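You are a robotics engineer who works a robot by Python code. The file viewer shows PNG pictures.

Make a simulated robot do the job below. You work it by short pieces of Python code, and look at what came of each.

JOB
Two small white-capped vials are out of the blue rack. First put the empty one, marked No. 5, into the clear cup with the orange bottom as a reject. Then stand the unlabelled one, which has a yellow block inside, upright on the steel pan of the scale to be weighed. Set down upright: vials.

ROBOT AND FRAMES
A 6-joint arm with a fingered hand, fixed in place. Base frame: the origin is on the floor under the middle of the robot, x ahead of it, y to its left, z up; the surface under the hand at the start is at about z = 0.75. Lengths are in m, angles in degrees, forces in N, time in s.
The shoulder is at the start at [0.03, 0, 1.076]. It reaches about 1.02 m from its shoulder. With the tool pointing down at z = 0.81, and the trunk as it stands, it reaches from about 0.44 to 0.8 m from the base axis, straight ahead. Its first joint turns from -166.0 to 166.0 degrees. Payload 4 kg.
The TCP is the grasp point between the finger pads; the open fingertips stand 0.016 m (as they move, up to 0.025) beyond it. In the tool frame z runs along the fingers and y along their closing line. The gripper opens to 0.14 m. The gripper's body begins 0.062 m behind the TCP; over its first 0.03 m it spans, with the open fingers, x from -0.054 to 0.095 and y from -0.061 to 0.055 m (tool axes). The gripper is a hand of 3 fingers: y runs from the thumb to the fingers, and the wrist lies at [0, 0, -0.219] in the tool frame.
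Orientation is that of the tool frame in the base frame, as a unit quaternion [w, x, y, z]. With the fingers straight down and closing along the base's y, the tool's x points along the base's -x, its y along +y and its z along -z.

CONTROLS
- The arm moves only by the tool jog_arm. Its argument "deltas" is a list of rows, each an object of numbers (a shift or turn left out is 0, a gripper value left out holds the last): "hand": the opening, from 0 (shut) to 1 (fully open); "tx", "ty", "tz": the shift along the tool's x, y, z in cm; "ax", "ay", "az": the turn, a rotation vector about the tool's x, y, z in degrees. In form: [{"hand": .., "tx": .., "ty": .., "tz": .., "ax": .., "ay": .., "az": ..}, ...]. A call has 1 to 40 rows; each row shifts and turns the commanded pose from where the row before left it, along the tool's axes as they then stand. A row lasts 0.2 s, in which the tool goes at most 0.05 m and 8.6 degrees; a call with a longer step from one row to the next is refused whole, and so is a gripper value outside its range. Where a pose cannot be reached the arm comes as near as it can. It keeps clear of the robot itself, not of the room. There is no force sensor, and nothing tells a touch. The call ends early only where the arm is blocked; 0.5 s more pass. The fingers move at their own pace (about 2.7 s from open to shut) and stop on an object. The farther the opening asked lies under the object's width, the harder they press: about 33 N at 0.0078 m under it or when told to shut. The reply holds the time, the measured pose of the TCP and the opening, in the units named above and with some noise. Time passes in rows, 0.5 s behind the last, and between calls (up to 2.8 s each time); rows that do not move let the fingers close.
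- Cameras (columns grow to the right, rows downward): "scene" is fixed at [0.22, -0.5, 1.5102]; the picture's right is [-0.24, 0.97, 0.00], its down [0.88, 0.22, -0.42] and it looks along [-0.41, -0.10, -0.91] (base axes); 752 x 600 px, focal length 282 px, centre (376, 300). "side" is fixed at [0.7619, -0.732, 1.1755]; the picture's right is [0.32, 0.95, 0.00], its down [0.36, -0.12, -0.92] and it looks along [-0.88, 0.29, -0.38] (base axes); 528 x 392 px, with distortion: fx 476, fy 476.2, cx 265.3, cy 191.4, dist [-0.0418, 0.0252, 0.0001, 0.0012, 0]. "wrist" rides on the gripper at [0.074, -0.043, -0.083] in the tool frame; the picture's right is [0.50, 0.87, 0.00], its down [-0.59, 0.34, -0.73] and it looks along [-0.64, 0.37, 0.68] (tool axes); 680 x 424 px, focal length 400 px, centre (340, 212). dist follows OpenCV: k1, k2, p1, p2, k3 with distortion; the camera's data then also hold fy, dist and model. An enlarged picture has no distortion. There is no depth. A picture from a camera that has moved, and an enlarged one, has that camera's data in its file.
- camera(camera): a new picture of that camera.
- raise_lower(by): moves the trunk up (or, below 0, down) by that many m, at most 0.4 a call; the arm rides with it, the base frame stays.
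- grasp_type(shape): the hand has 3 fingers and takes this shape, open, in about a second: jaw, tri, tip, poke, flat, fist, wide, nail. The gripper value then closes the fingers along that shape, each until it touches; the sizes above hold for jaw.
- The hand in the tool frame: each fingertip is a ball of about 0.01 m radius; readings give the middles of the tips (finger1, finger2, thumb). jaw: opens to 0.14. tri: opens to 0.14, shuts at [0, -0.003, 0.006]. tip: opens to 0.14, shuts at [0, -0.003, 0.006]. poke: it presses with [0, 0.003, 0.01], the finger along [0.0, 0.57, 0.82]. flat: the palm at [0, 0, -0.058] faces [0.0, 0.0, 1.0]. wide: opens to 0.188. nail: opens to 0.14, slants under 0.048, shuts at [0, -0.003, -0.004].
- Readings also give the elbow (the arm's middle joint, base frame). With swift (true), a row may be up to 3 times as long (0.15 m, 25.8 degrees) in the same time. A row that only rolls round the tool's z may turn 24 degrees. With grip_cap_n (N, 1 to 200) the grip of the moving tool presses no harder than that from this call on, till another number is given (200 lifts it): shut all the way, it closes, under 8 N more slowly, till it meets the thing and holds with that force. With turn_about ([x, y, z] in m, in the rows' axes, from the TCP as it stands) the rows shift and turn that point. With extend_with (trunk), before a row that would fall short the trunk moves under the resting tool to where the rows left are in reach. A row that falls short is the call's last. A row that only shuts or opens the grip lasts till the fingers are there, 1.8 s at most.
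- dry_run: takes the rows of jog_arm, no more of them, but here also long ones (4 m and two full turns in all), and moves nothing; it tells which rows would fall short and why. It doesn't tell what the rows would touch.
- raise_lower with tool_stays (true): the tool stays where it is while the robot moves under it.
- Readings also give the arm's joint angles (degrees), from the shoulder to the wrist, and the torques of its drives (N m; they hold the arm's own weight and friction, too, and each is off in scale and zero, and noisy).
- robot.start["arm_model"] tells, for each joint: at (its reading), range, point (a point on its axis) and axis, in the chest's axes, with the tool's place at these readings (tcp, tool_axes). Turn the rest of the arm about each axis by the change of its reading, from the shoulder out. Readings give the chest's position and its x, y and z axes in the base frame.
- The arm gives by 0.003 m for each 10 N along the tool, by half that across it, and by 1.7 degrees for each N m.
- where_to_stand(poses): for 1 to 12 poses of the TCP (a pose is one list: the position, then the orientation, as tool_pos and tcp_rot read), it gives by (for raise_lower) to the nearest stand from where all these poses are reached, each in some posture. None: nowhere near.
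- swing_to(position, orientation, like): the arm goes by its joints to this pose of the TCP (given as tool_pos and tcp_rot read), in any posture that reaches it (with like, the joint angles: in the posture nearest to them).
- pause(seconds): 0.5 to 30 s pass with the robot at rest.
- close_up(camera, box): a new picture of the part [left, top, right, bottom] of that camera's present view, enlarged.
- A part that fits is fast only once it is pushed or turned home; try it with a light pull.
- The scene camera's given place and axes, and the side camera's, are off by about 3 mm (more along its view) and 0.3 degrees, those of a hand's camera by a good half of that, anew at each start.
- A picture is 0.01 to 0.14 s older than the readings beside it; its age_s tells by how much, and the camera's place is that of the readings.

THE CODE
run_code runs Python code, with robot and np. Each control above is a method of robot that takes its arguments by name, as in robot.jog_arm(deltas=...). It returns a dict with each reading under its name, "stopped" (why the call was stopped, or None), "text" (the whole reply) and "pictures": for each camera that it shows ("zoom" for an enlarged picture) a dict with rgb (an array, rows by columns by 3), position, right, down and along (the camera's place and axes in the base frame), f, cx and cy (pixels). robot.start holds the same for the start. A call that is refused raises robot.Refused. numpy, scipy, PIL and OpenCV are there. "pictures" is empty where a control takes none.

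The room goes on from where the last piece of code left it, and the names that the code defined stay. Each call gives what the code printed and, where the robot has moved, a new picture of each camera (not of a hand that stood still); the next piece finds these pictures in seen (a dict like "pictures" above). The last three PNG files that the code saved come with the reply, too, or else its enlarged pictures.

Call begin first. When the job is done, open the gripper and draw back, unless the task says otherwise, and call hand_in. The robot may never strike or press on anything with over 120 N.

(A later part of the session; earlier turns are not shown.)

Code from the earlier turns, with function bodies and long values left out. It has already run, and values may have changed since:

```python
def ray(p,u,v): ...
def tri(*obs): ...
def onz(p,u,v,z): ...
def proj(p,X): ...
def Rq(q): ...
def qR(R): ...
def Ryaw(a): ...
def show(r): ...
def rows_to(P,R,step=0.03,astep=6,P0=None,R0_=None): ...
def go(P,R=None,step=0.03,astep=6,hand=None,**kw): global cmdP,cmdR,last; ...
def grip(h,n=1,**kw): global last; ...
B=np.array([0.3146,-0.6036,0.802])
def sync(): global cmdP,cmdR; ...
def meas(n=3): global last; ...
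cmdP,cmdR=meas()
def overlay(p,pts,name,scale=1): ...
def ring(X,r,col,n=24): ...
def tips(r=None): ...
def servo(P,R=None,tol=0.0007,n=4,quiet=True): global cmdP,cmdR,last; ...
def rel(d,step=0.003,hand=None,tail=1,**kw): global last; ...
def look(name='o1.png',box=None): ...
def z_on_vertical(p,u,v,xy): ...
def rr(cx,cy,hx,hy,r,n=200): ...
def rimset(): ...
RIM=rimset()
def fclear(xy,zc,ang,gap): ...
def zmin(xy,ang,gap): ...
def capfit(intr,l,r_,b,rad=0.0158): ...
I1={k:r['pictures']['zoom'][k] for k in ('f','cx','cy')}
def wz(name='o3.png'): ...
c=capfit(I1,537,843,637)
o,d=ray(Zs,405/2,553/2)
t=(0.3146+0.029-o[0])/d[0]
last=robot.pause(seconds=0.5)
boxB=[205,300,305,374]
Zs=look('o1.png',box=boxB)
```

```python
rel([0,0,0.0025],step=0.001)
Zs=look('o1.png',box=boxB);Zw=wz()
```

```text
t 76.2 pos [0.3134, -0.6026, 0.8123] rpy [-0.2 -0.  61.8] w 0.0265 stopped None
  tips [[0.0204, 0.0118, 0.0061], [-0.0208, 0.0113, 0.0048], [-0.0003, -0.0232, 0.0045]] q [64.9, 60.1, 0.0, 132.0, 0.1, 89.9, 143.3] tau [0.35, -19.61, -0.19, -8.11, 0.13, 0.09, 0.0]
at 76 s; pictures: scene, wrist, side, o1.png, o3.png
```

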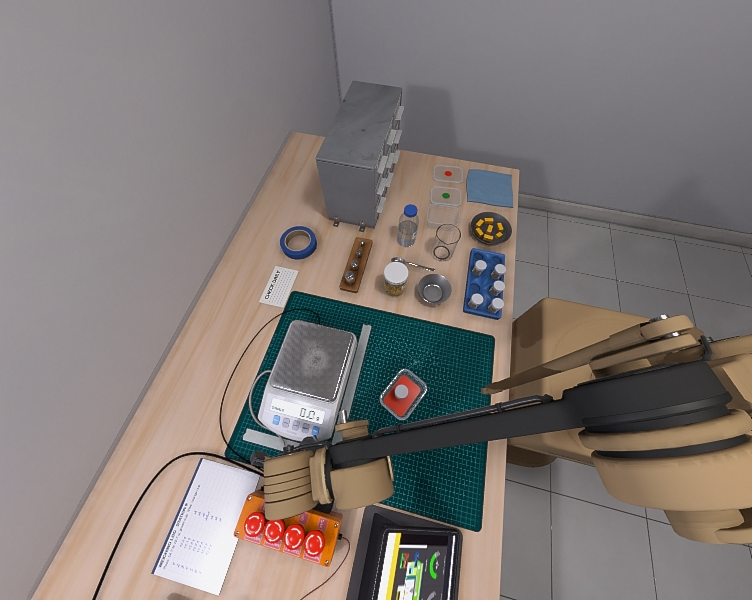

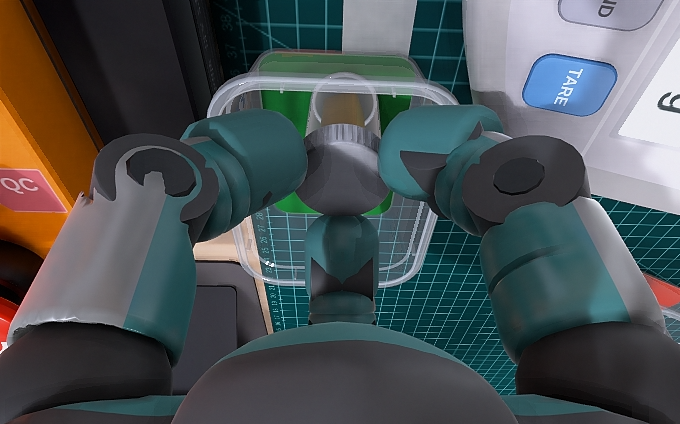

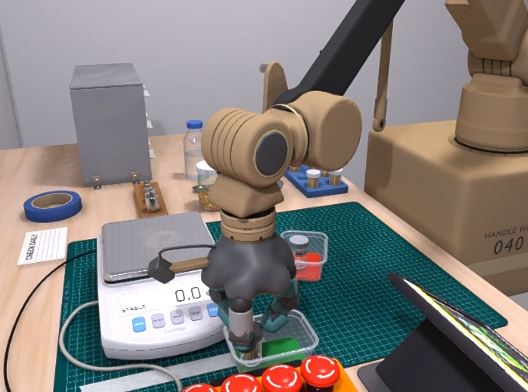

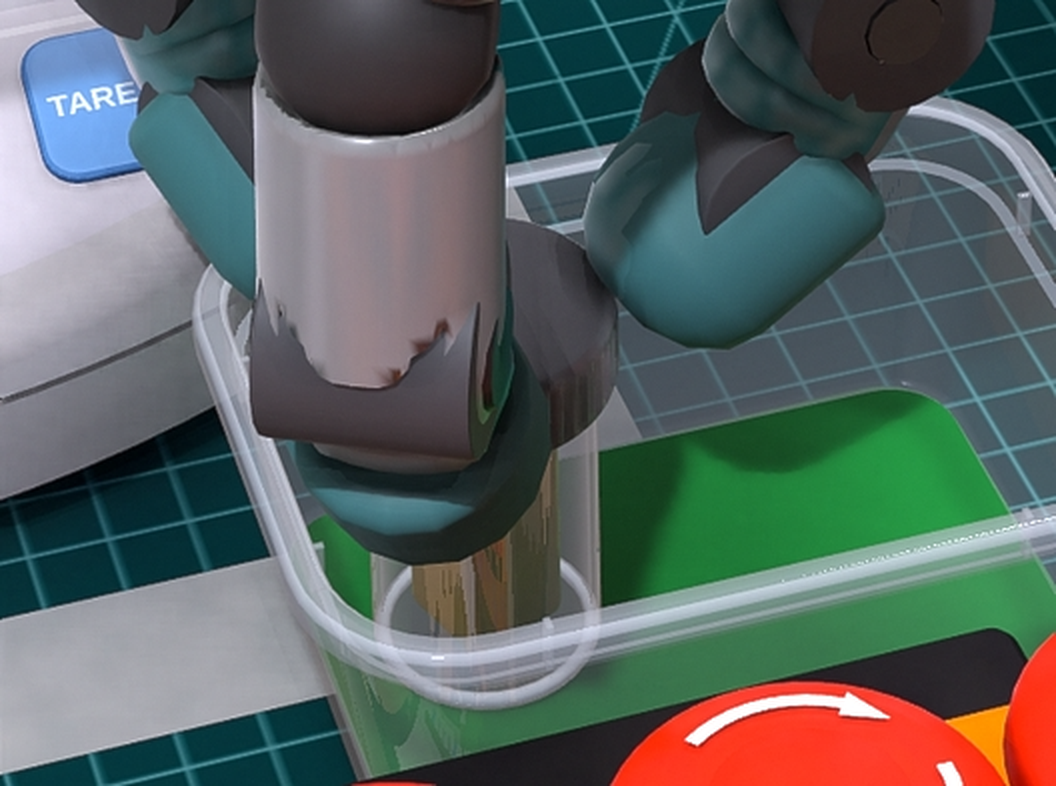

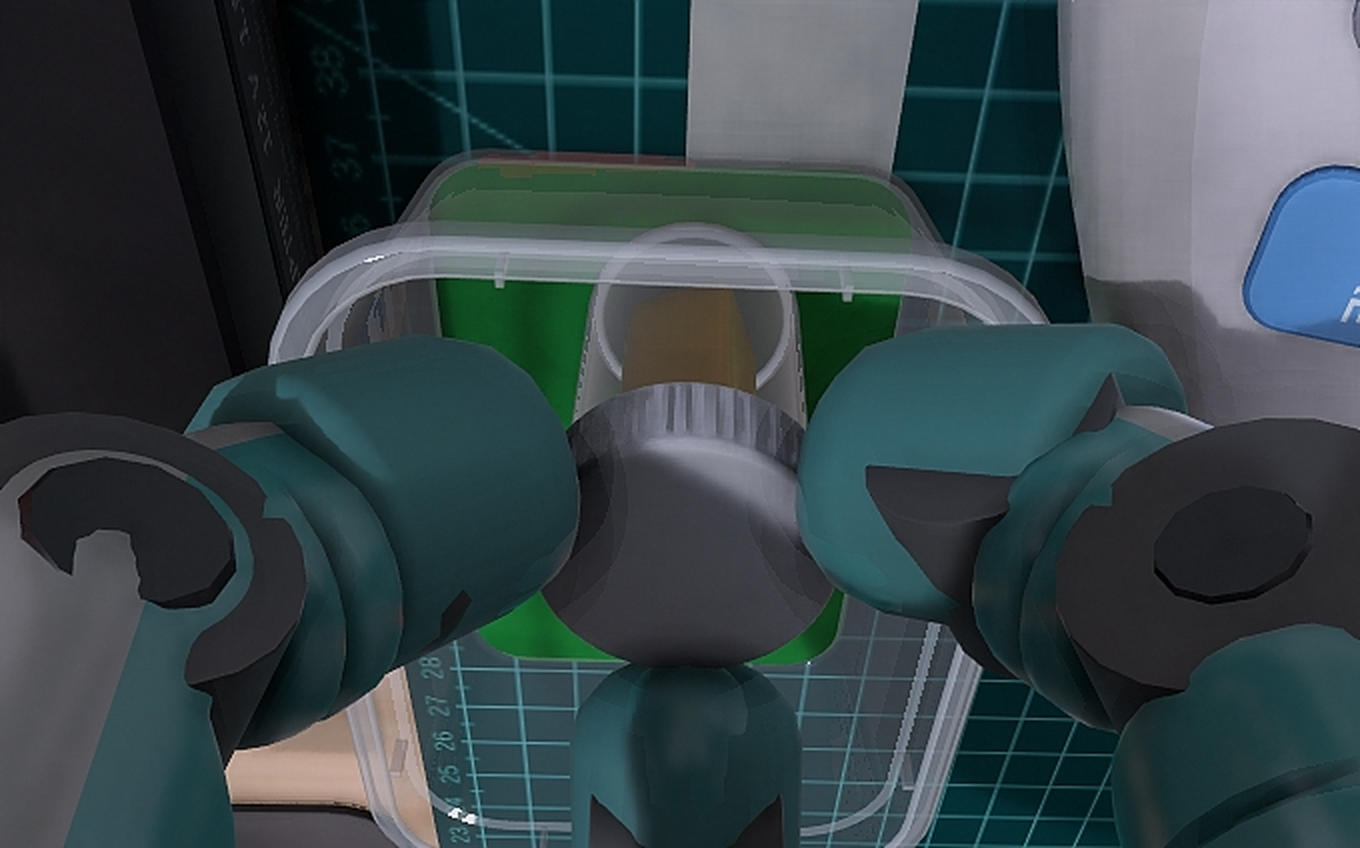

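```python
rel([0,0,0.0025],step=0.001)
Zs=look('o1.png',box=boxB);Zw=wz()
```

```text
t 77.2 pos [0.3143, -0.6031, 0.815] rpy [-0.2 -0.  61.8] w 0.0265 stopped None
  tips [[0.0204, 0.0118, 0.0061], [-0.0208, 0.0113, 0.0048], [-0.0003, -0.0232, 0.0045]] q [64.9, 59.9, 0.0, 131.6, 0.1, 89.9, 143.3] tau [0.18, -19.75, 0.0, -8.45, 0.16, 0.07, -0.01]
at 77 s; pictures: scene, wrist, side, o1.png, o3.png
```

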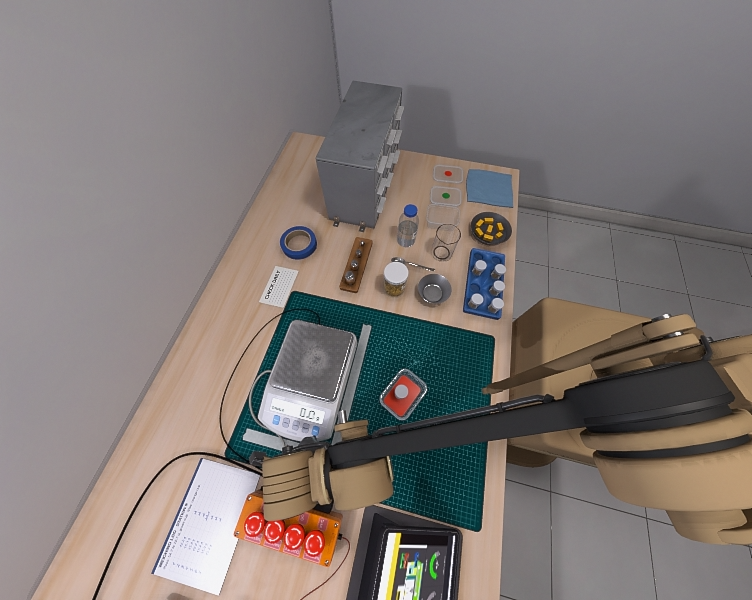

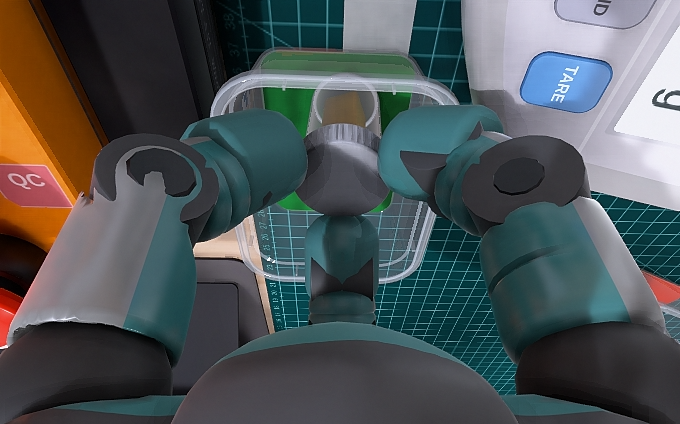

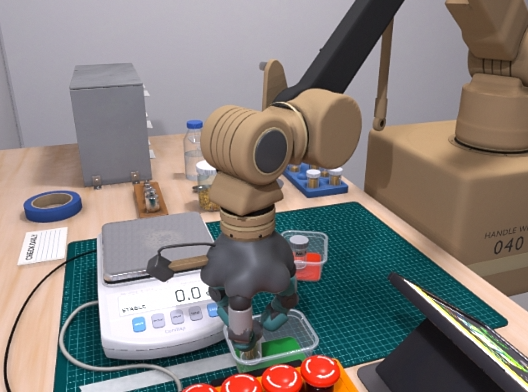

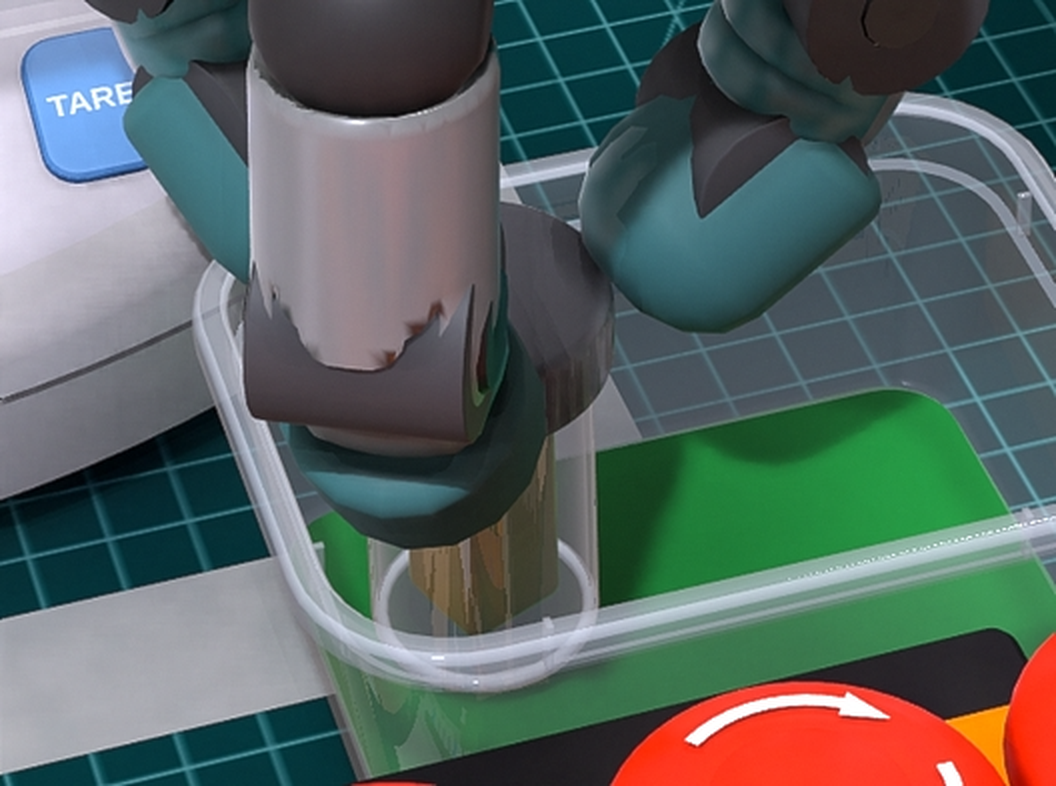

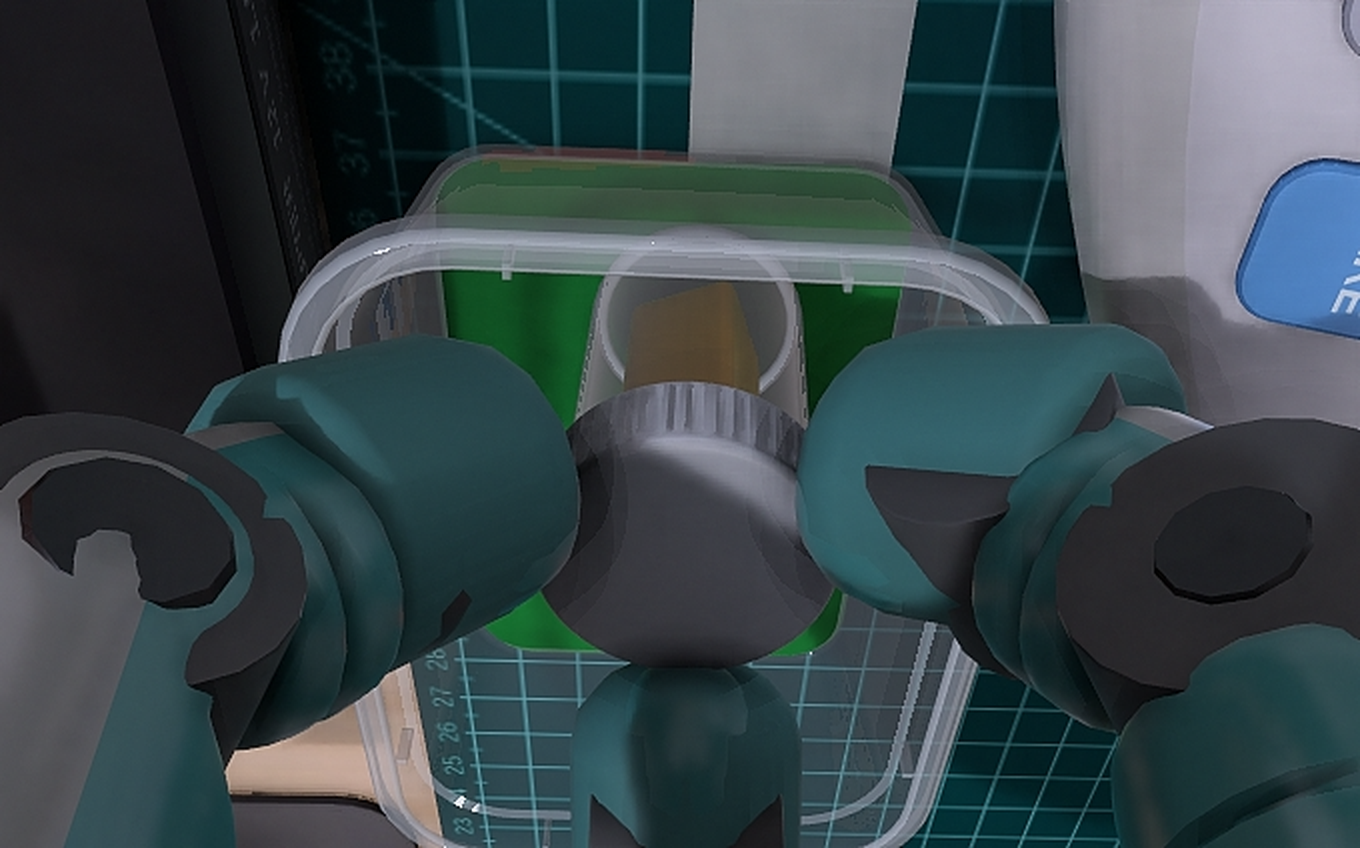

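```python
RB2=Ryaw(90);PB=np.array([0.3087,-0.578,0])
sync();go([PB[0],PB[1],0.8152],RB2,step=0.005,astep=4)
boxB=[215,300,325,382]
Zs=look('o1.png',box=boxB);Zw=wz()
```

```text
t 79.3 pos [0.3073, -0.5776, 0.8159] rpy [-0.1 -0.2 90.2] w 0.026 stopped None
  tips [[0.0173, 0.0098, 0.0044], [-0.0186, 0.0103, 0.0037], [-0.0004, -0.0207, 0.0038]] q [64.4, 56.9, 0.0, 135.3, 0.1, 90.2, 115.5] tau [0.48, -18.61, 0.06, -7.83, 0.19, 0.1, 0.05]
at 80 s; pictures: scene, wrist, side, o1.png, o3.png
```

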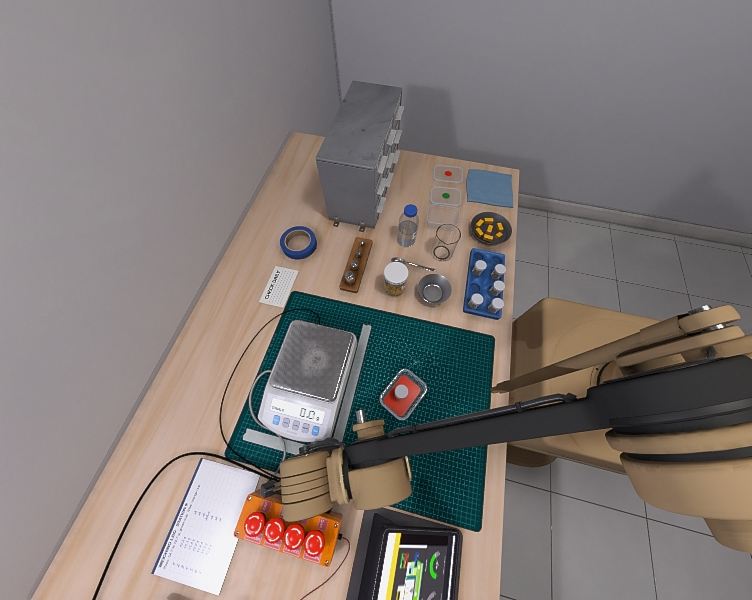

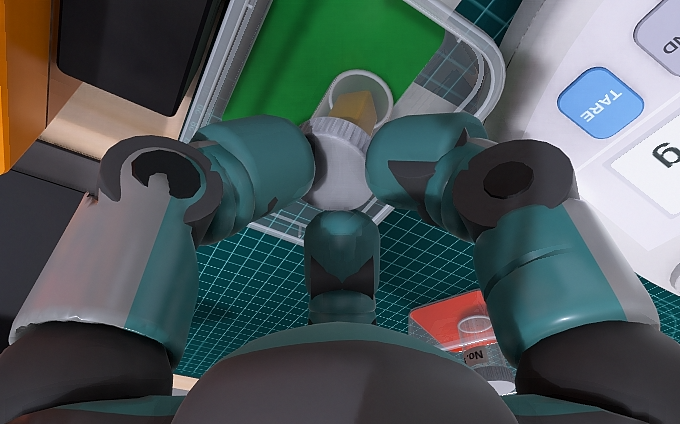

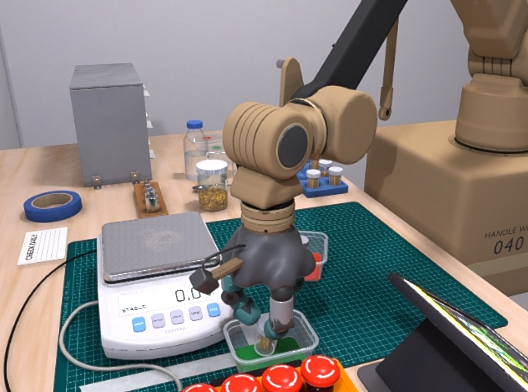

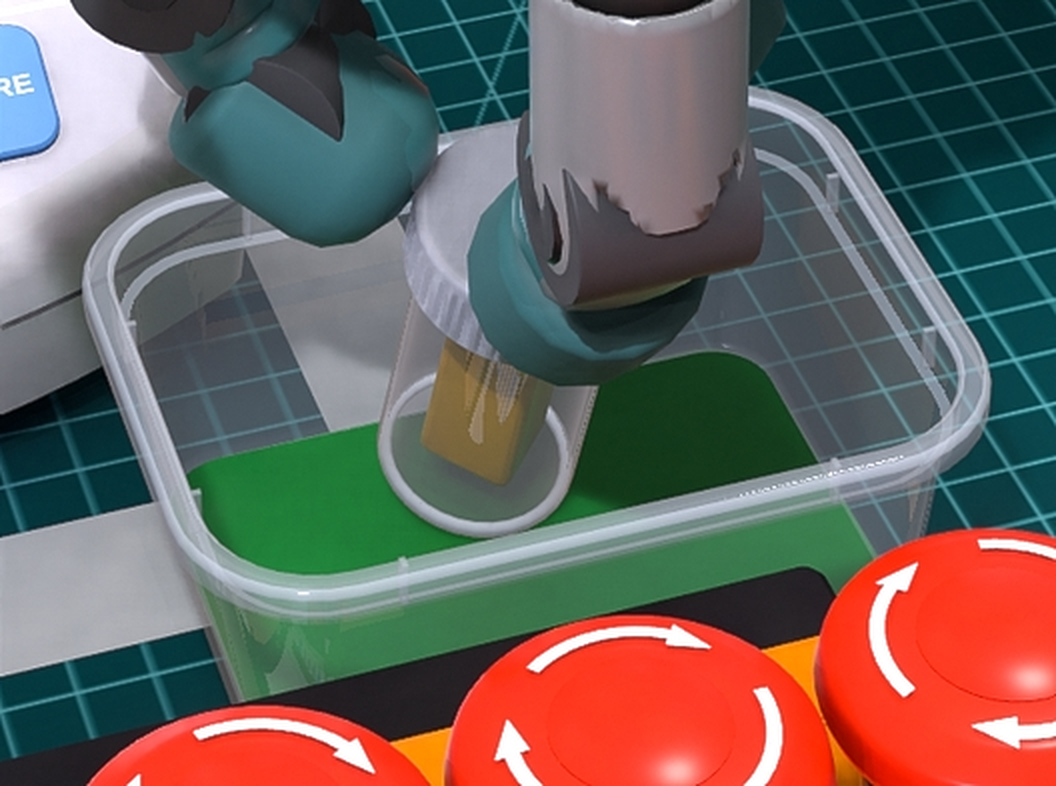

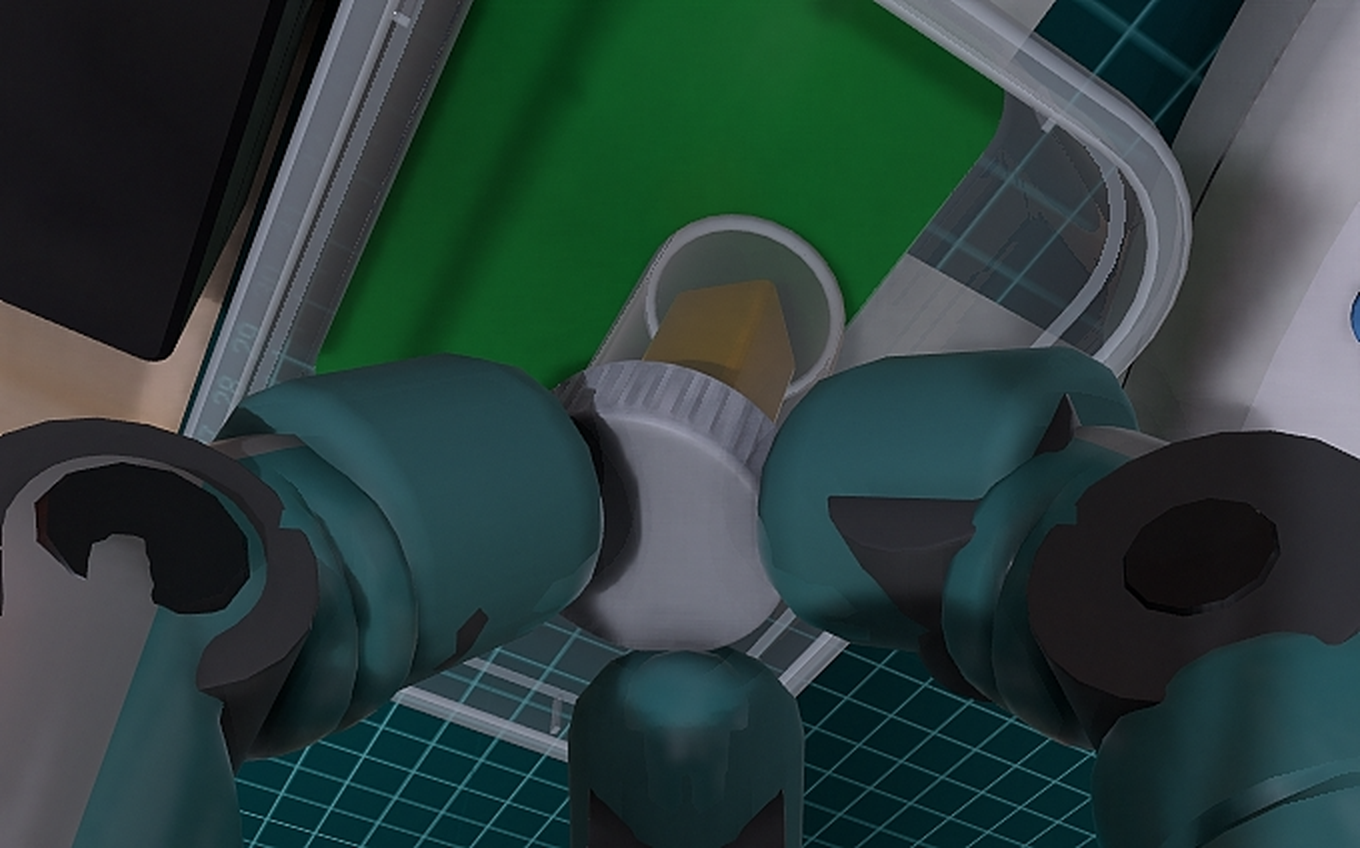

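```python
Zs_=dict(Zs);Zs_['position']=Zs['position']+np.array([-0.002,0,0])
base,e=tri((Zs_,476/2,455/2),(Zw,745/2,310/2));print('base',base,e)
top,e=tri((Zs_,520/2,215/2),(Zw,675/2,535/2));print('top',top,e)
v=top-base;print(np.linalg.norm(v),np.degrees(np.arccos(v[2]/np.linalg.norm(v))),np.degrees(np.arctan2(v[1],v[0])))
print('TCP',cmdP)
r=robot.close_up(camera='side',box=[225,305,305,365]);overlay(r['pictures']['zoom'],[],'o1.png',2)
```

```text
base [ 0.2989 -0.5797  0.7558] [0.0004, 0.0004]
top [ 0.307  -0.5761  0.8008] [0.0002, 0.0002]
0.04591984901613756 11.211152339297886 23.566859895823534
TCP [ 0.3087 -0.578   0.8152]
at 80 s; pictures: o1.png
```

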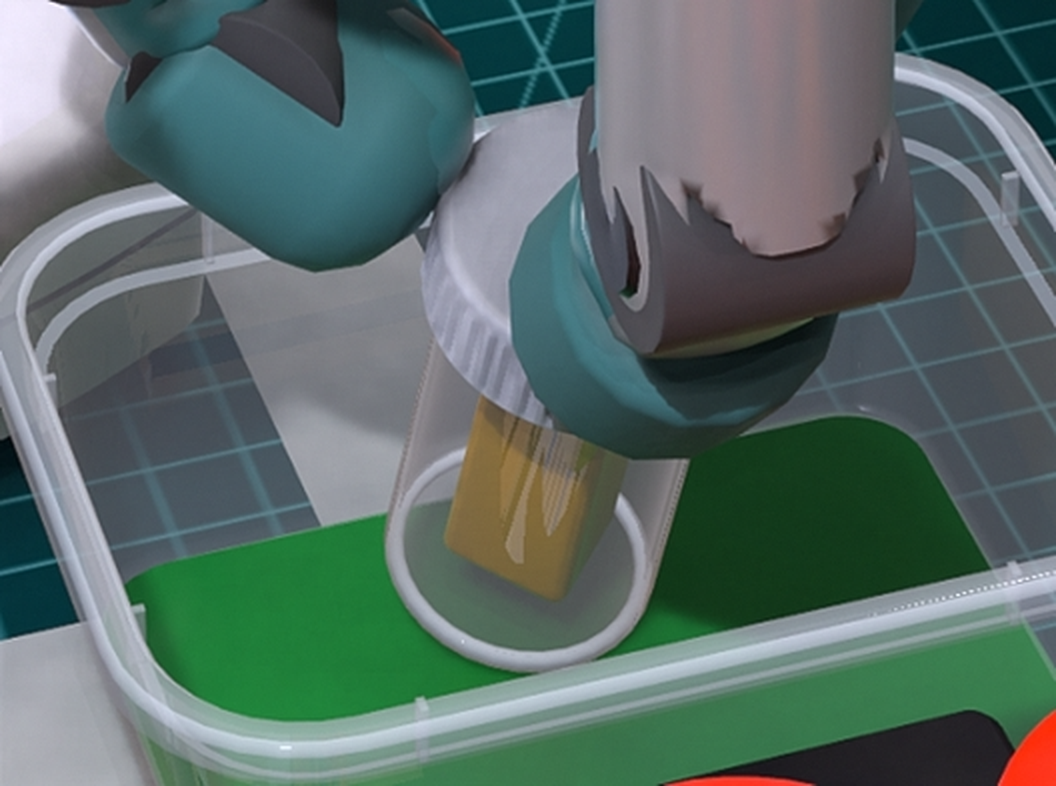

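```python
sync()
rows=[]
mv=rows_to(cmdP+np.array([-0.002,-0.002,0]),cmdR,0.0005)
for i,h in enumerate([0.16,0.19,0.22,0.25,0.28,0.31]):
    rows+= [dict(mv[i] if i<len(mv) else {},hand=h),{}]
last=robot.jog_arm(deltas=rows);show(last)
last=robot.pause(seconds=1.0);sync()
Zs=look('o1.png',box=boxB);Zw=wz()
```

```text
t 82.8 pos [0.3061, -0.5797, 0.8154] rpy [-0.1 -0.1 90. ] w 0.045 stopped None
  tips [[0.0283, 0.0163, 0.0053], [-0.0284, 0.015, 0.0045], [0.0002, -0.0326, 0.005]] q [64.6, 57.1, 0.0, 135.1, 0.1, 90.2, 115.3] tau [0.03, -18.89, 0.21, -7.87, 0.19, 0.06, 0.03]
at 84 s; pictures: scene, wrist, side, o1.png, o3.png
```

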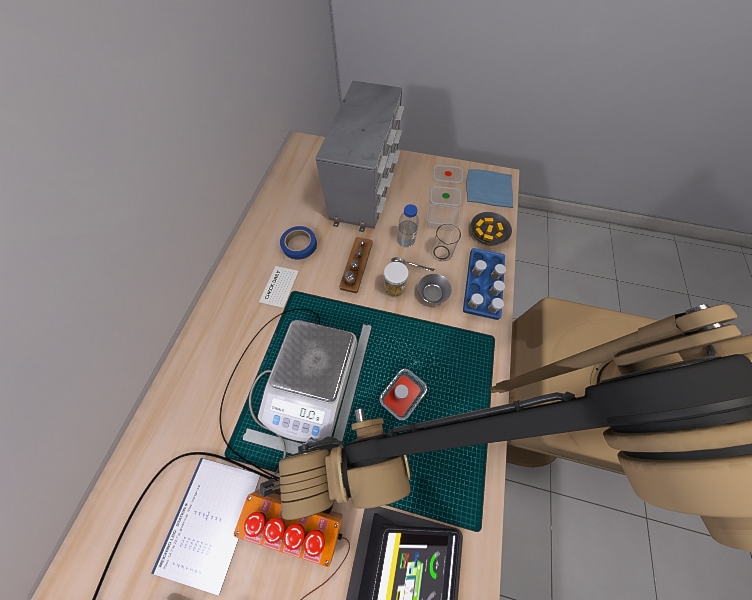

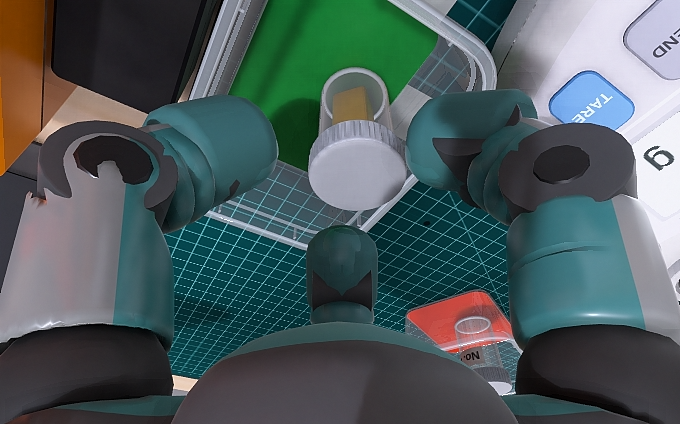

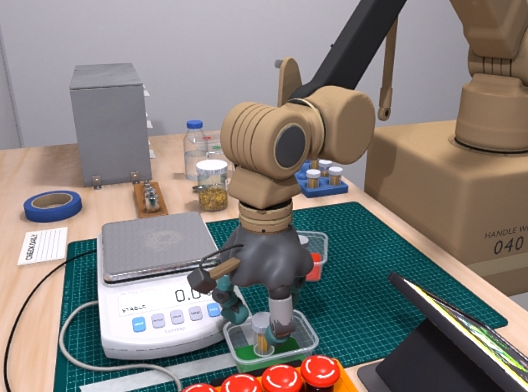

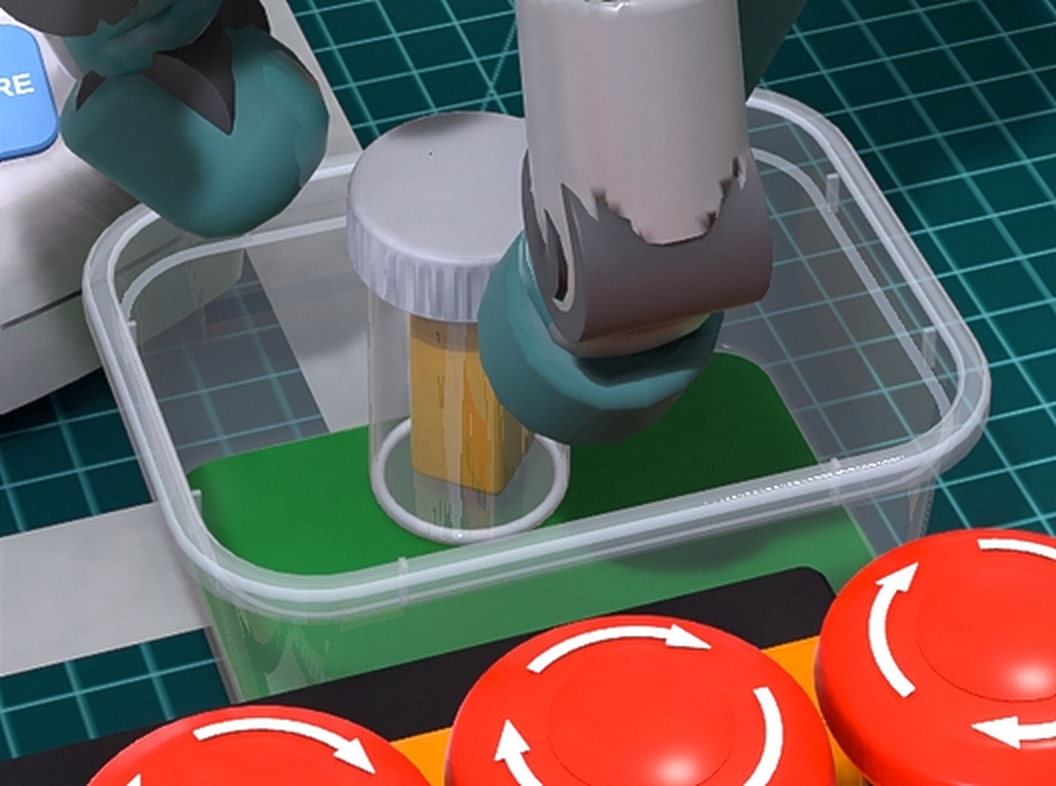

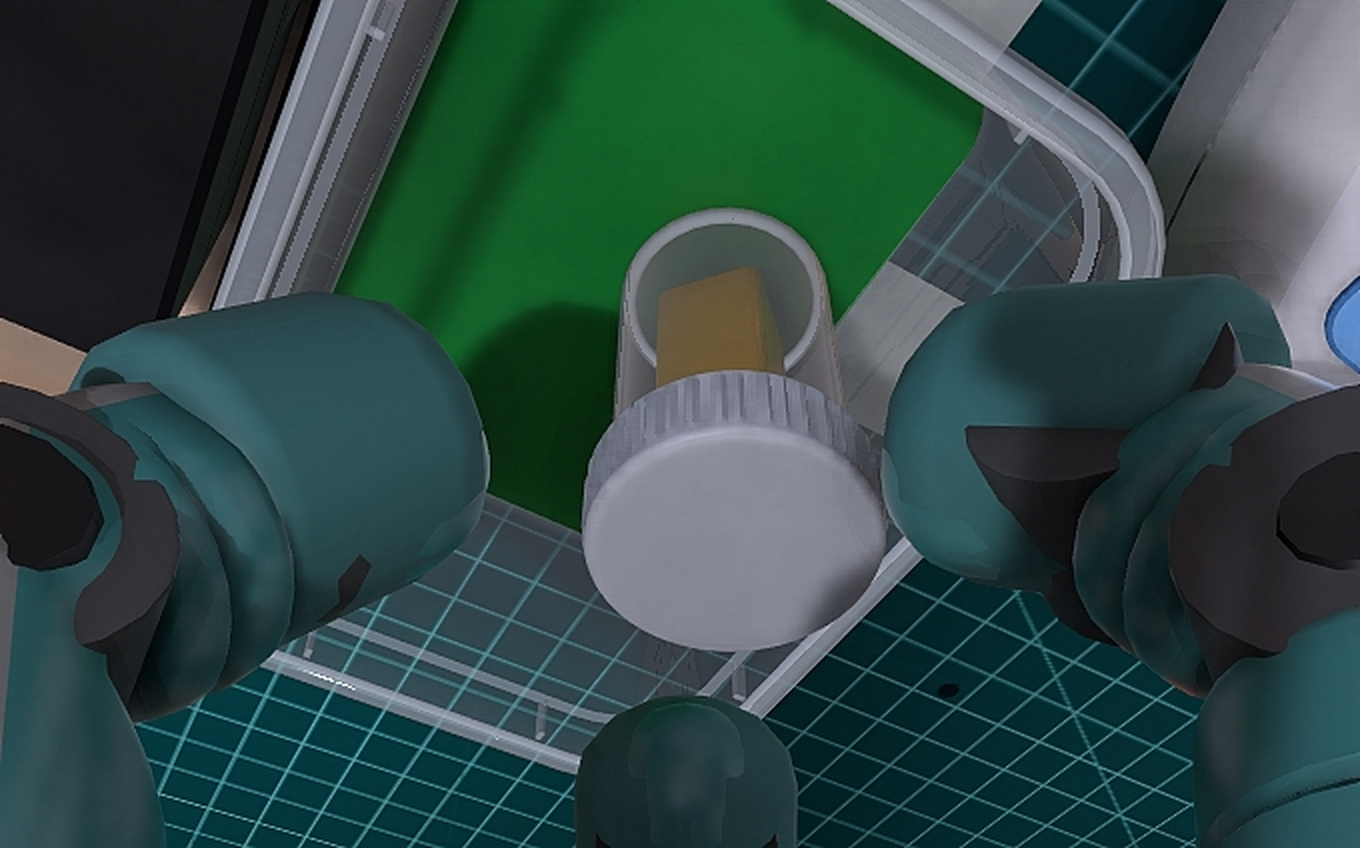

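```python
Zs_=dict(Zs);Zs_['position']=Zs['position']+np.array([-0.002,0,0])
base,e=tri((Zs_,470/2,472/2),(Zw,725/2,298/2));print('base',base,e)
top,e=tri((Zs_,462/2,188/2),(Zw,735/2,537/2));print('top',top,e)
print('side only',onz(Zs_,470/2,472/2,0.7544),onz(Zs_,462/2,188/2,0.8022))
c=capfit(I1,583,886,652);print('B now',c*1000,'base',cmdR.apply(c)*1000,cmdP+cmdR.apply(c))
V=np.array([0.2990,-0.5802,0.8022])
overlay(Zw,[(p,0,'red') for p in RIM[:400:3]]+ring(V,0.016,'yellow'),'o3.png',2)
def fing(P,R,w):
    out=[]
    for a in (30,150,-90):
        e=np.array([np.cos(np.radians(a)),np.sin(np.radians(a)),0])
        c0=e*(w/2+0.0146)+[0,0,0.008];ax=e*np.cos(0.65)-np.array([0,0,np.sin(0.65)])
        out.append((P+R.apply(c0),R.apply(ax)))
    return out
def clear(P,R,w,V):
    rc=[];vc=[];zs=[]
    for a,ax in fing(P,R,w):
        t=np.clip((RIM-a)@ax,0,0.016);rc.append(np.linalg.norm(RIM-a-t[:,None]*ax,axis=1).min()-0.0136)
        vc.append(np.linalg.norm(a[:2]-V[:2])-0.0296);zs.append(a[2]-V[2])
    return np.array(rc)*1000,np.array(vc)*1000,np.array(zs)*1000
for dx in (0.003,0.005,0.007,0.009):
  for w in (0.036,0.039,0.042):
    for z in np.arange(0.815,0.80,-0.0002):
        rc,vc,zs=clear(np.array([V[0]+dx,V[1],z]),Ryaw(90),w,V)
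        if rc.min()<0: break
    print(dx,w,round(z,4),rc.round(1),vc.round(1),zs.round(1))
```

```text
base [ 0.3013 -0.5817  0.755 ] [0.0009, 0.0009]
top [ 0.3015 -0.5825  0.8021] [0.0007, 0.0007]
side only [ 0.2999 -0.5805  0.7544] [ 0.3008 -0.5819  0.8022]
B now [ 0.83    5.5766 12.3007] base [ -5.5592  -0.8126 -12.3098] [ 0.3006 -0.5805  0.803 ]
0.003 0.036 0.811 [-0.  -0.   5.8] [1.6 1.6 6. ] [0.8 0.8 0.8]
0.003 0.039 0.8114 [-0.1 -0.1  5.2] [3.1 3.1 7.5] [1.2 1.2 1.2]
0.003 0.042 0.8118 [-0.  -0.   4.6] [4.6 4.6 9. ] [1.6 1.6 1.6]
0.005 0.036 0.8094 [-0.1 -0.1  3.3] [0.8 0.8 8. ] [-0.8 -0.8 -0.8]
0.005 0.039 0.81 [-0.1 -0.1  2.9] [2.3 2.3 9.5] [-0.2 -0.2 -0.2]
0.005 0.042 0.8106 [-0.1 -0.1  2.4] [ 3.8  3.8 11. ] [0.4 0.4 0.4]
0.007 0.036 0.8072 [-0.  -0.   0.3] [ 0.1  0.1 10. ] [-3. -3. -3.]
0.007 0.039 0.8082 [ 0.  -0.   0.2] [ 1.6  1.6 11.5] [-2. -2. -2.]
0.007 0.042 0.809 [-0. -0. -0.] [ 3.1  3.1 13. ] [-1.2 -1.2 -1.2]
0.009 0.036 0.8082 [ 2.2  2.2 -0.1] [-0.4 -0.4 12. ] [-2. -2. -2.]
0.009 0.039 0.8094 [ 2.3  2.3 -0. ] [ 1.   1.  13.5] [-0.8 -0.8 -0.8]
0.009 0.042 0.8104 [ 2.4  2.4 -0.1] [ 2.5  2.5 15. ] [0.2 0.2 0.2]
at 84 s; pictures: o3.png
```

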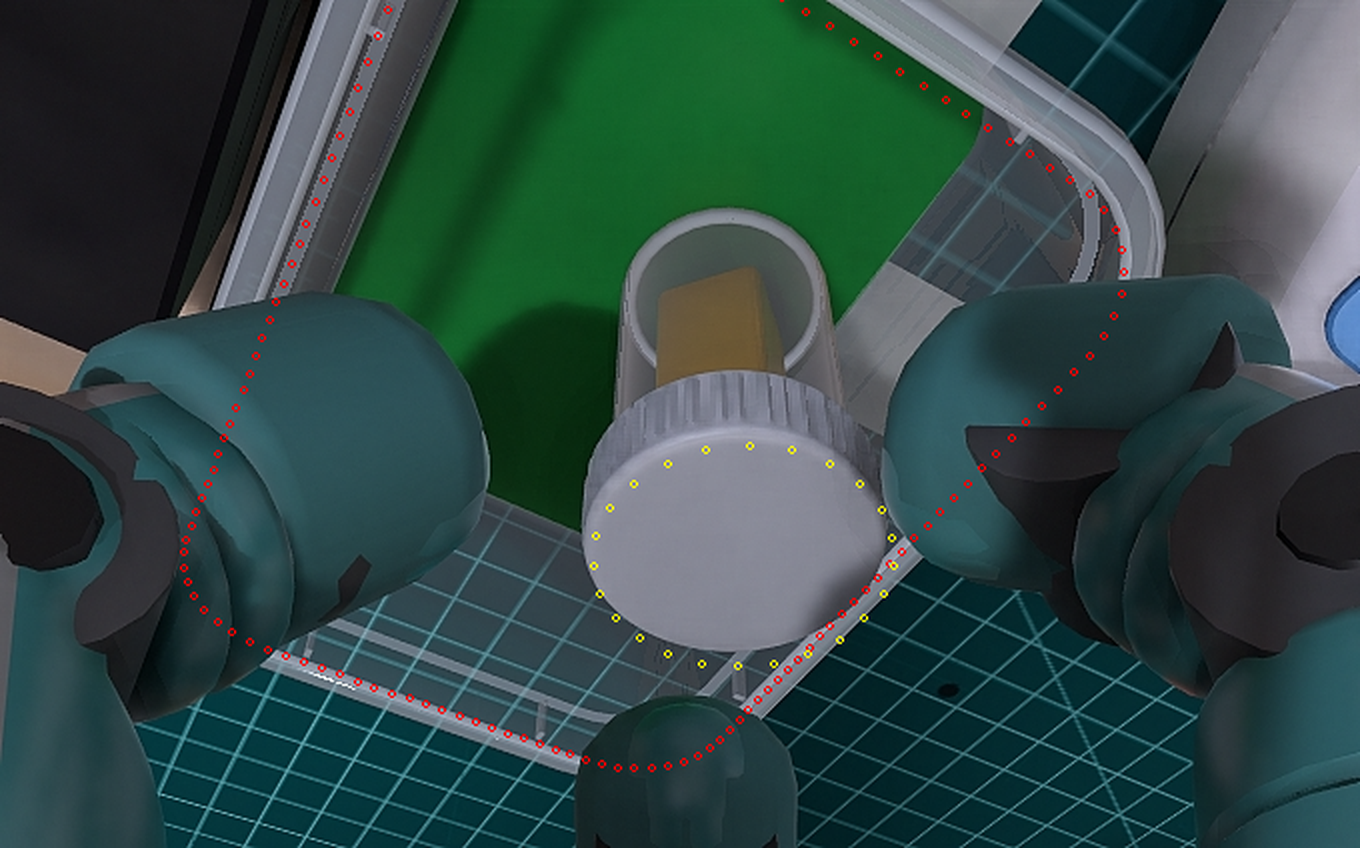

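```python
rel([0.0,-0.0014,0],step=0.001,hand=0.275,tail=2)
rel([0,0,-0.0045],step=0.001)
Zs=look('o1.png',box=boxB);Zw=wz()
```

```text
t 85.7 pos [0.3061, -0.5802, 0.8161] rpy [-0.1 -0.1 90. ] w 0.038 stopped None
  tips [[0.0259, 0.0152, 0.0041], [-0.0263, 0.0156, 0.0053], [0.0004, -0.029, 0.0063]] q [64.6, 57.2, 0.0, 135.0, 0.1, 90.2, 115.3] tau [0.51, -19.0, 0.13, -7.95, 0.17, 0.08, 0.03]
t 86.9 pos [0.3056, -0.5814, 0.8125] rpy [-0.1 -0.1 90. ] w 0.038 stopped None
  tips [[0.0259, 0.0152, 0.0041], [-0.0263, 0.0156, 0.0053], [0.0004, -0.029, 0.0063]] q [64.7, 57.7, 0.0, 135.3, 0.1, 90.2, 115.3] tau [0.04, -19.0, -0.16, -7.97, 0.17, 0.07, 0.0]
at 87 s; pictures: scene, wrist, side, o1.png, o3.png
```

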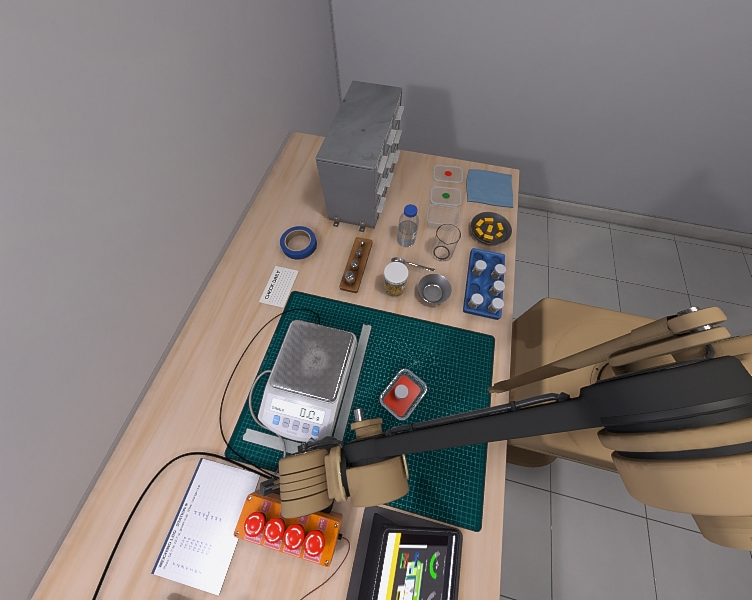

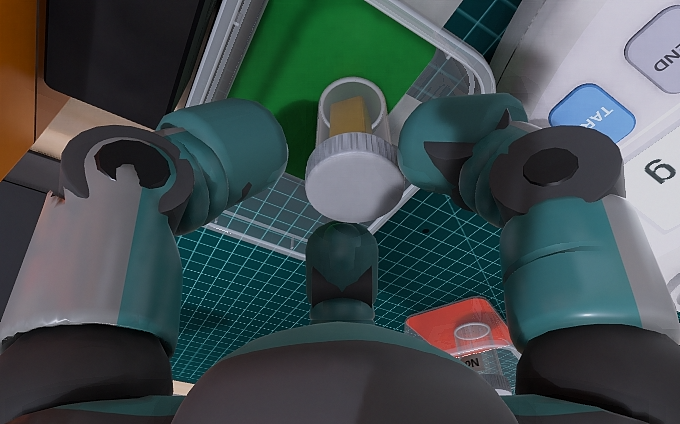

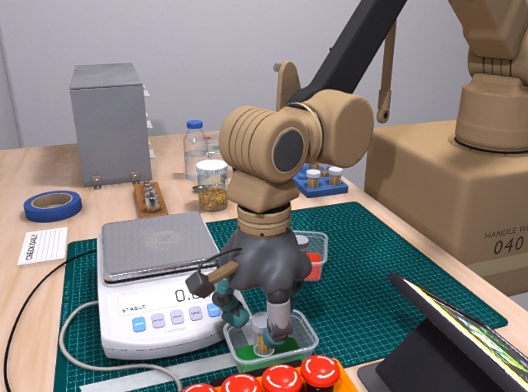

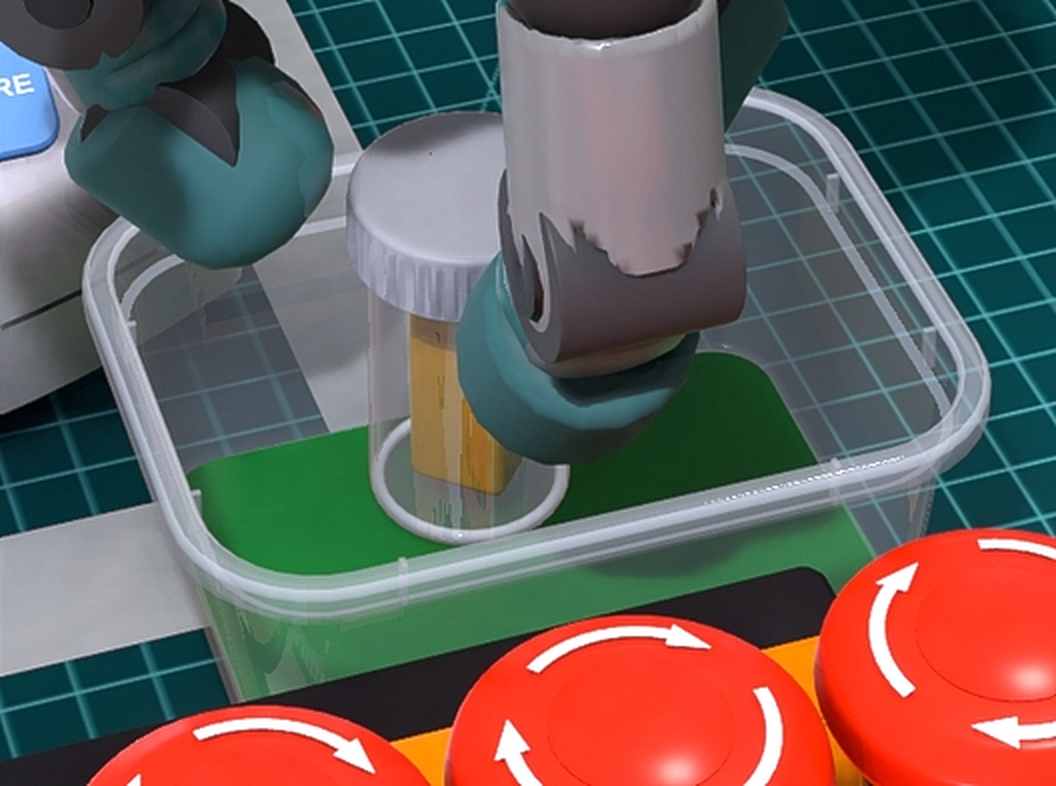

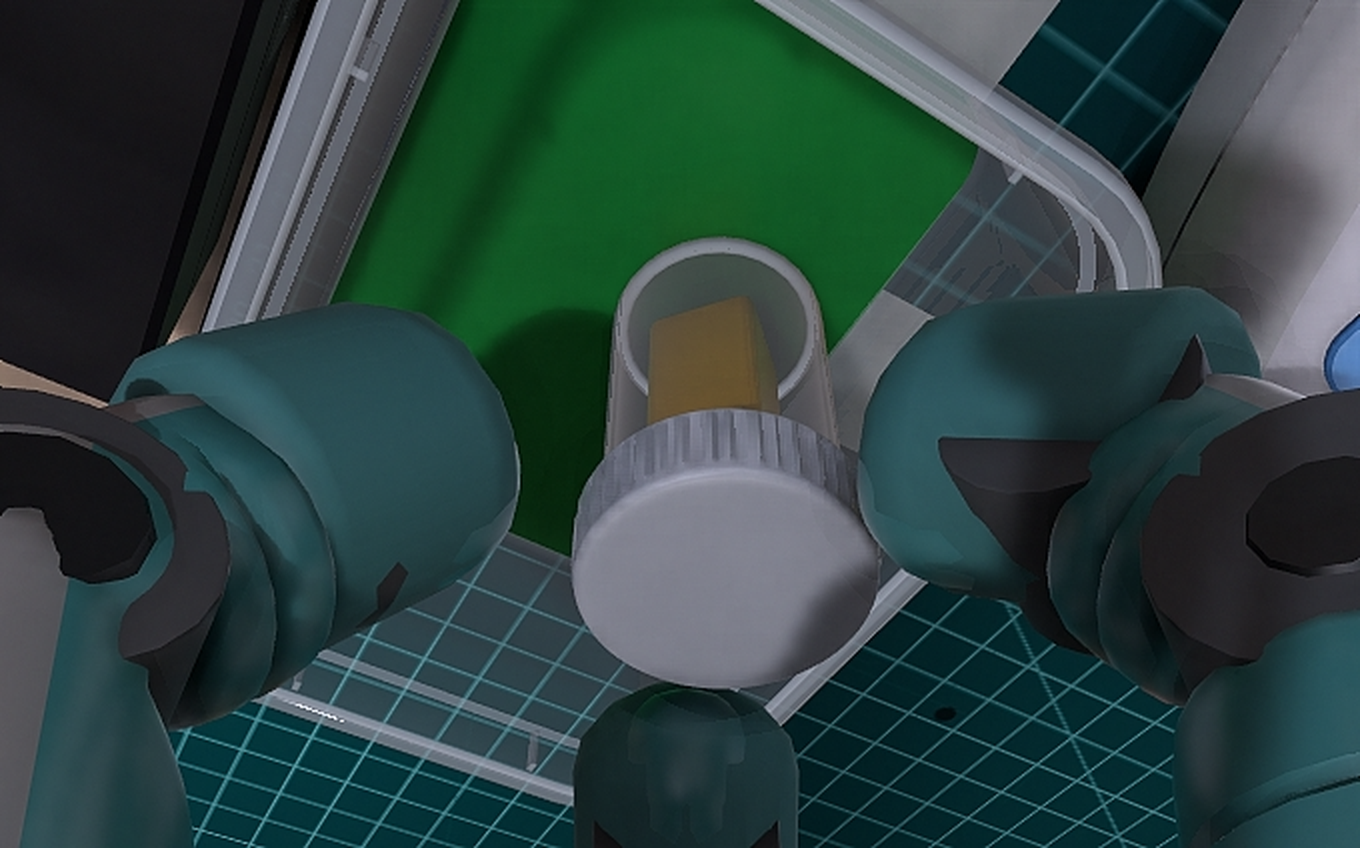

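```python
c=capfit(I1,572,880,689);print('B now',c*1000,'base',cmdR.apply(c)*1000,cmdP+cmdR.apply(c))
Zs_=dict(Zs);Zs_['position']=Zs['position']+np.array([-0.002,0,0])
print('cap',onz(Zs_,462/2,188/2,0.8022))
for nm,(u,v),x in [('f1',(222,157),cmdP[0]-0.0168),('thumb',(574,346),cmdP[0]+0.0336)]:
    o,d=ray(Zs_,u/2,v/2);t=(x-o[0])/d[0];print(nm,o+t*d)
print('rim far',[onz(Zs_,u/2,v/2,0.7915) for u,v in [(345,175),(345,157)]],'near',[onz(Zs_,u/2,v/2,0.7915) for u,v in [(600,515),(600,535)]])
```

```text
B now [-0.7554  5.3825  7.808 ] base [-5.3715  0.7665 -7.8146] [ 0.3002 -0.5806  0.8047]
cap [ 0.3008 -0.5819  0.8022]
f1 [ 0.2888 -0.611   0.8055]
thumb [ 0.3392 -0.5799  0.8061]
rim far [array([ 0.28  , -0.5917,  0.7915]), array([ 0.2763, -0.5906,  0.7915])] near [array([ 0.3527, -0.5812,  0.7915]), array([ 0.3559, -0.5824,  0.7915])]
at 87 s; pictures: none, as the robot has not moved
```

```python
rel([0.001,0.0,-0.0037],step=0.001)
Zs=look('o1.png',box=boxB)
grip(0.245,2)
Zs2=look('o2.png',box=boxB);Zw=wz()
```

```text
t 88.0 pos [0.3064, -0.5826, 0.8066] rpy [-0.1 -0.1 90. ] w 0.038 stopped None
  tips [[0.0259, 0.0152, 0.0041], [-0.0263, 0.0156, 0.0053], [0.0004, -0.029, 0.0063]] q [64.6, 58.3, 0.0, 135.7, 0.1, 90.2, 115.3] tau [0.49, -18.71, -0.1, -7.86, 0.18, 0.14, -0.01]
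t 88.7 pos [0.3063, -0.5826, 0.8067] rpy [-0.1 -0.1 90. ] w 0.0373 stopped None
  tips [[0.0237, 0.0144, 0.0053], [-0.024, 0.0139, 0.0044], [0.0003, -0.0269, 0.0052]] q [64.6, 58.3, 0.0, 135.7, 0.1, 90.2, 115.3] tau [0.38, -18.89, -0.01, -7.71, 0.17, 0.08, 0.01]
at 89 s; pictures: scene, wrist, side, o1.png, o2.png, o3.png
```

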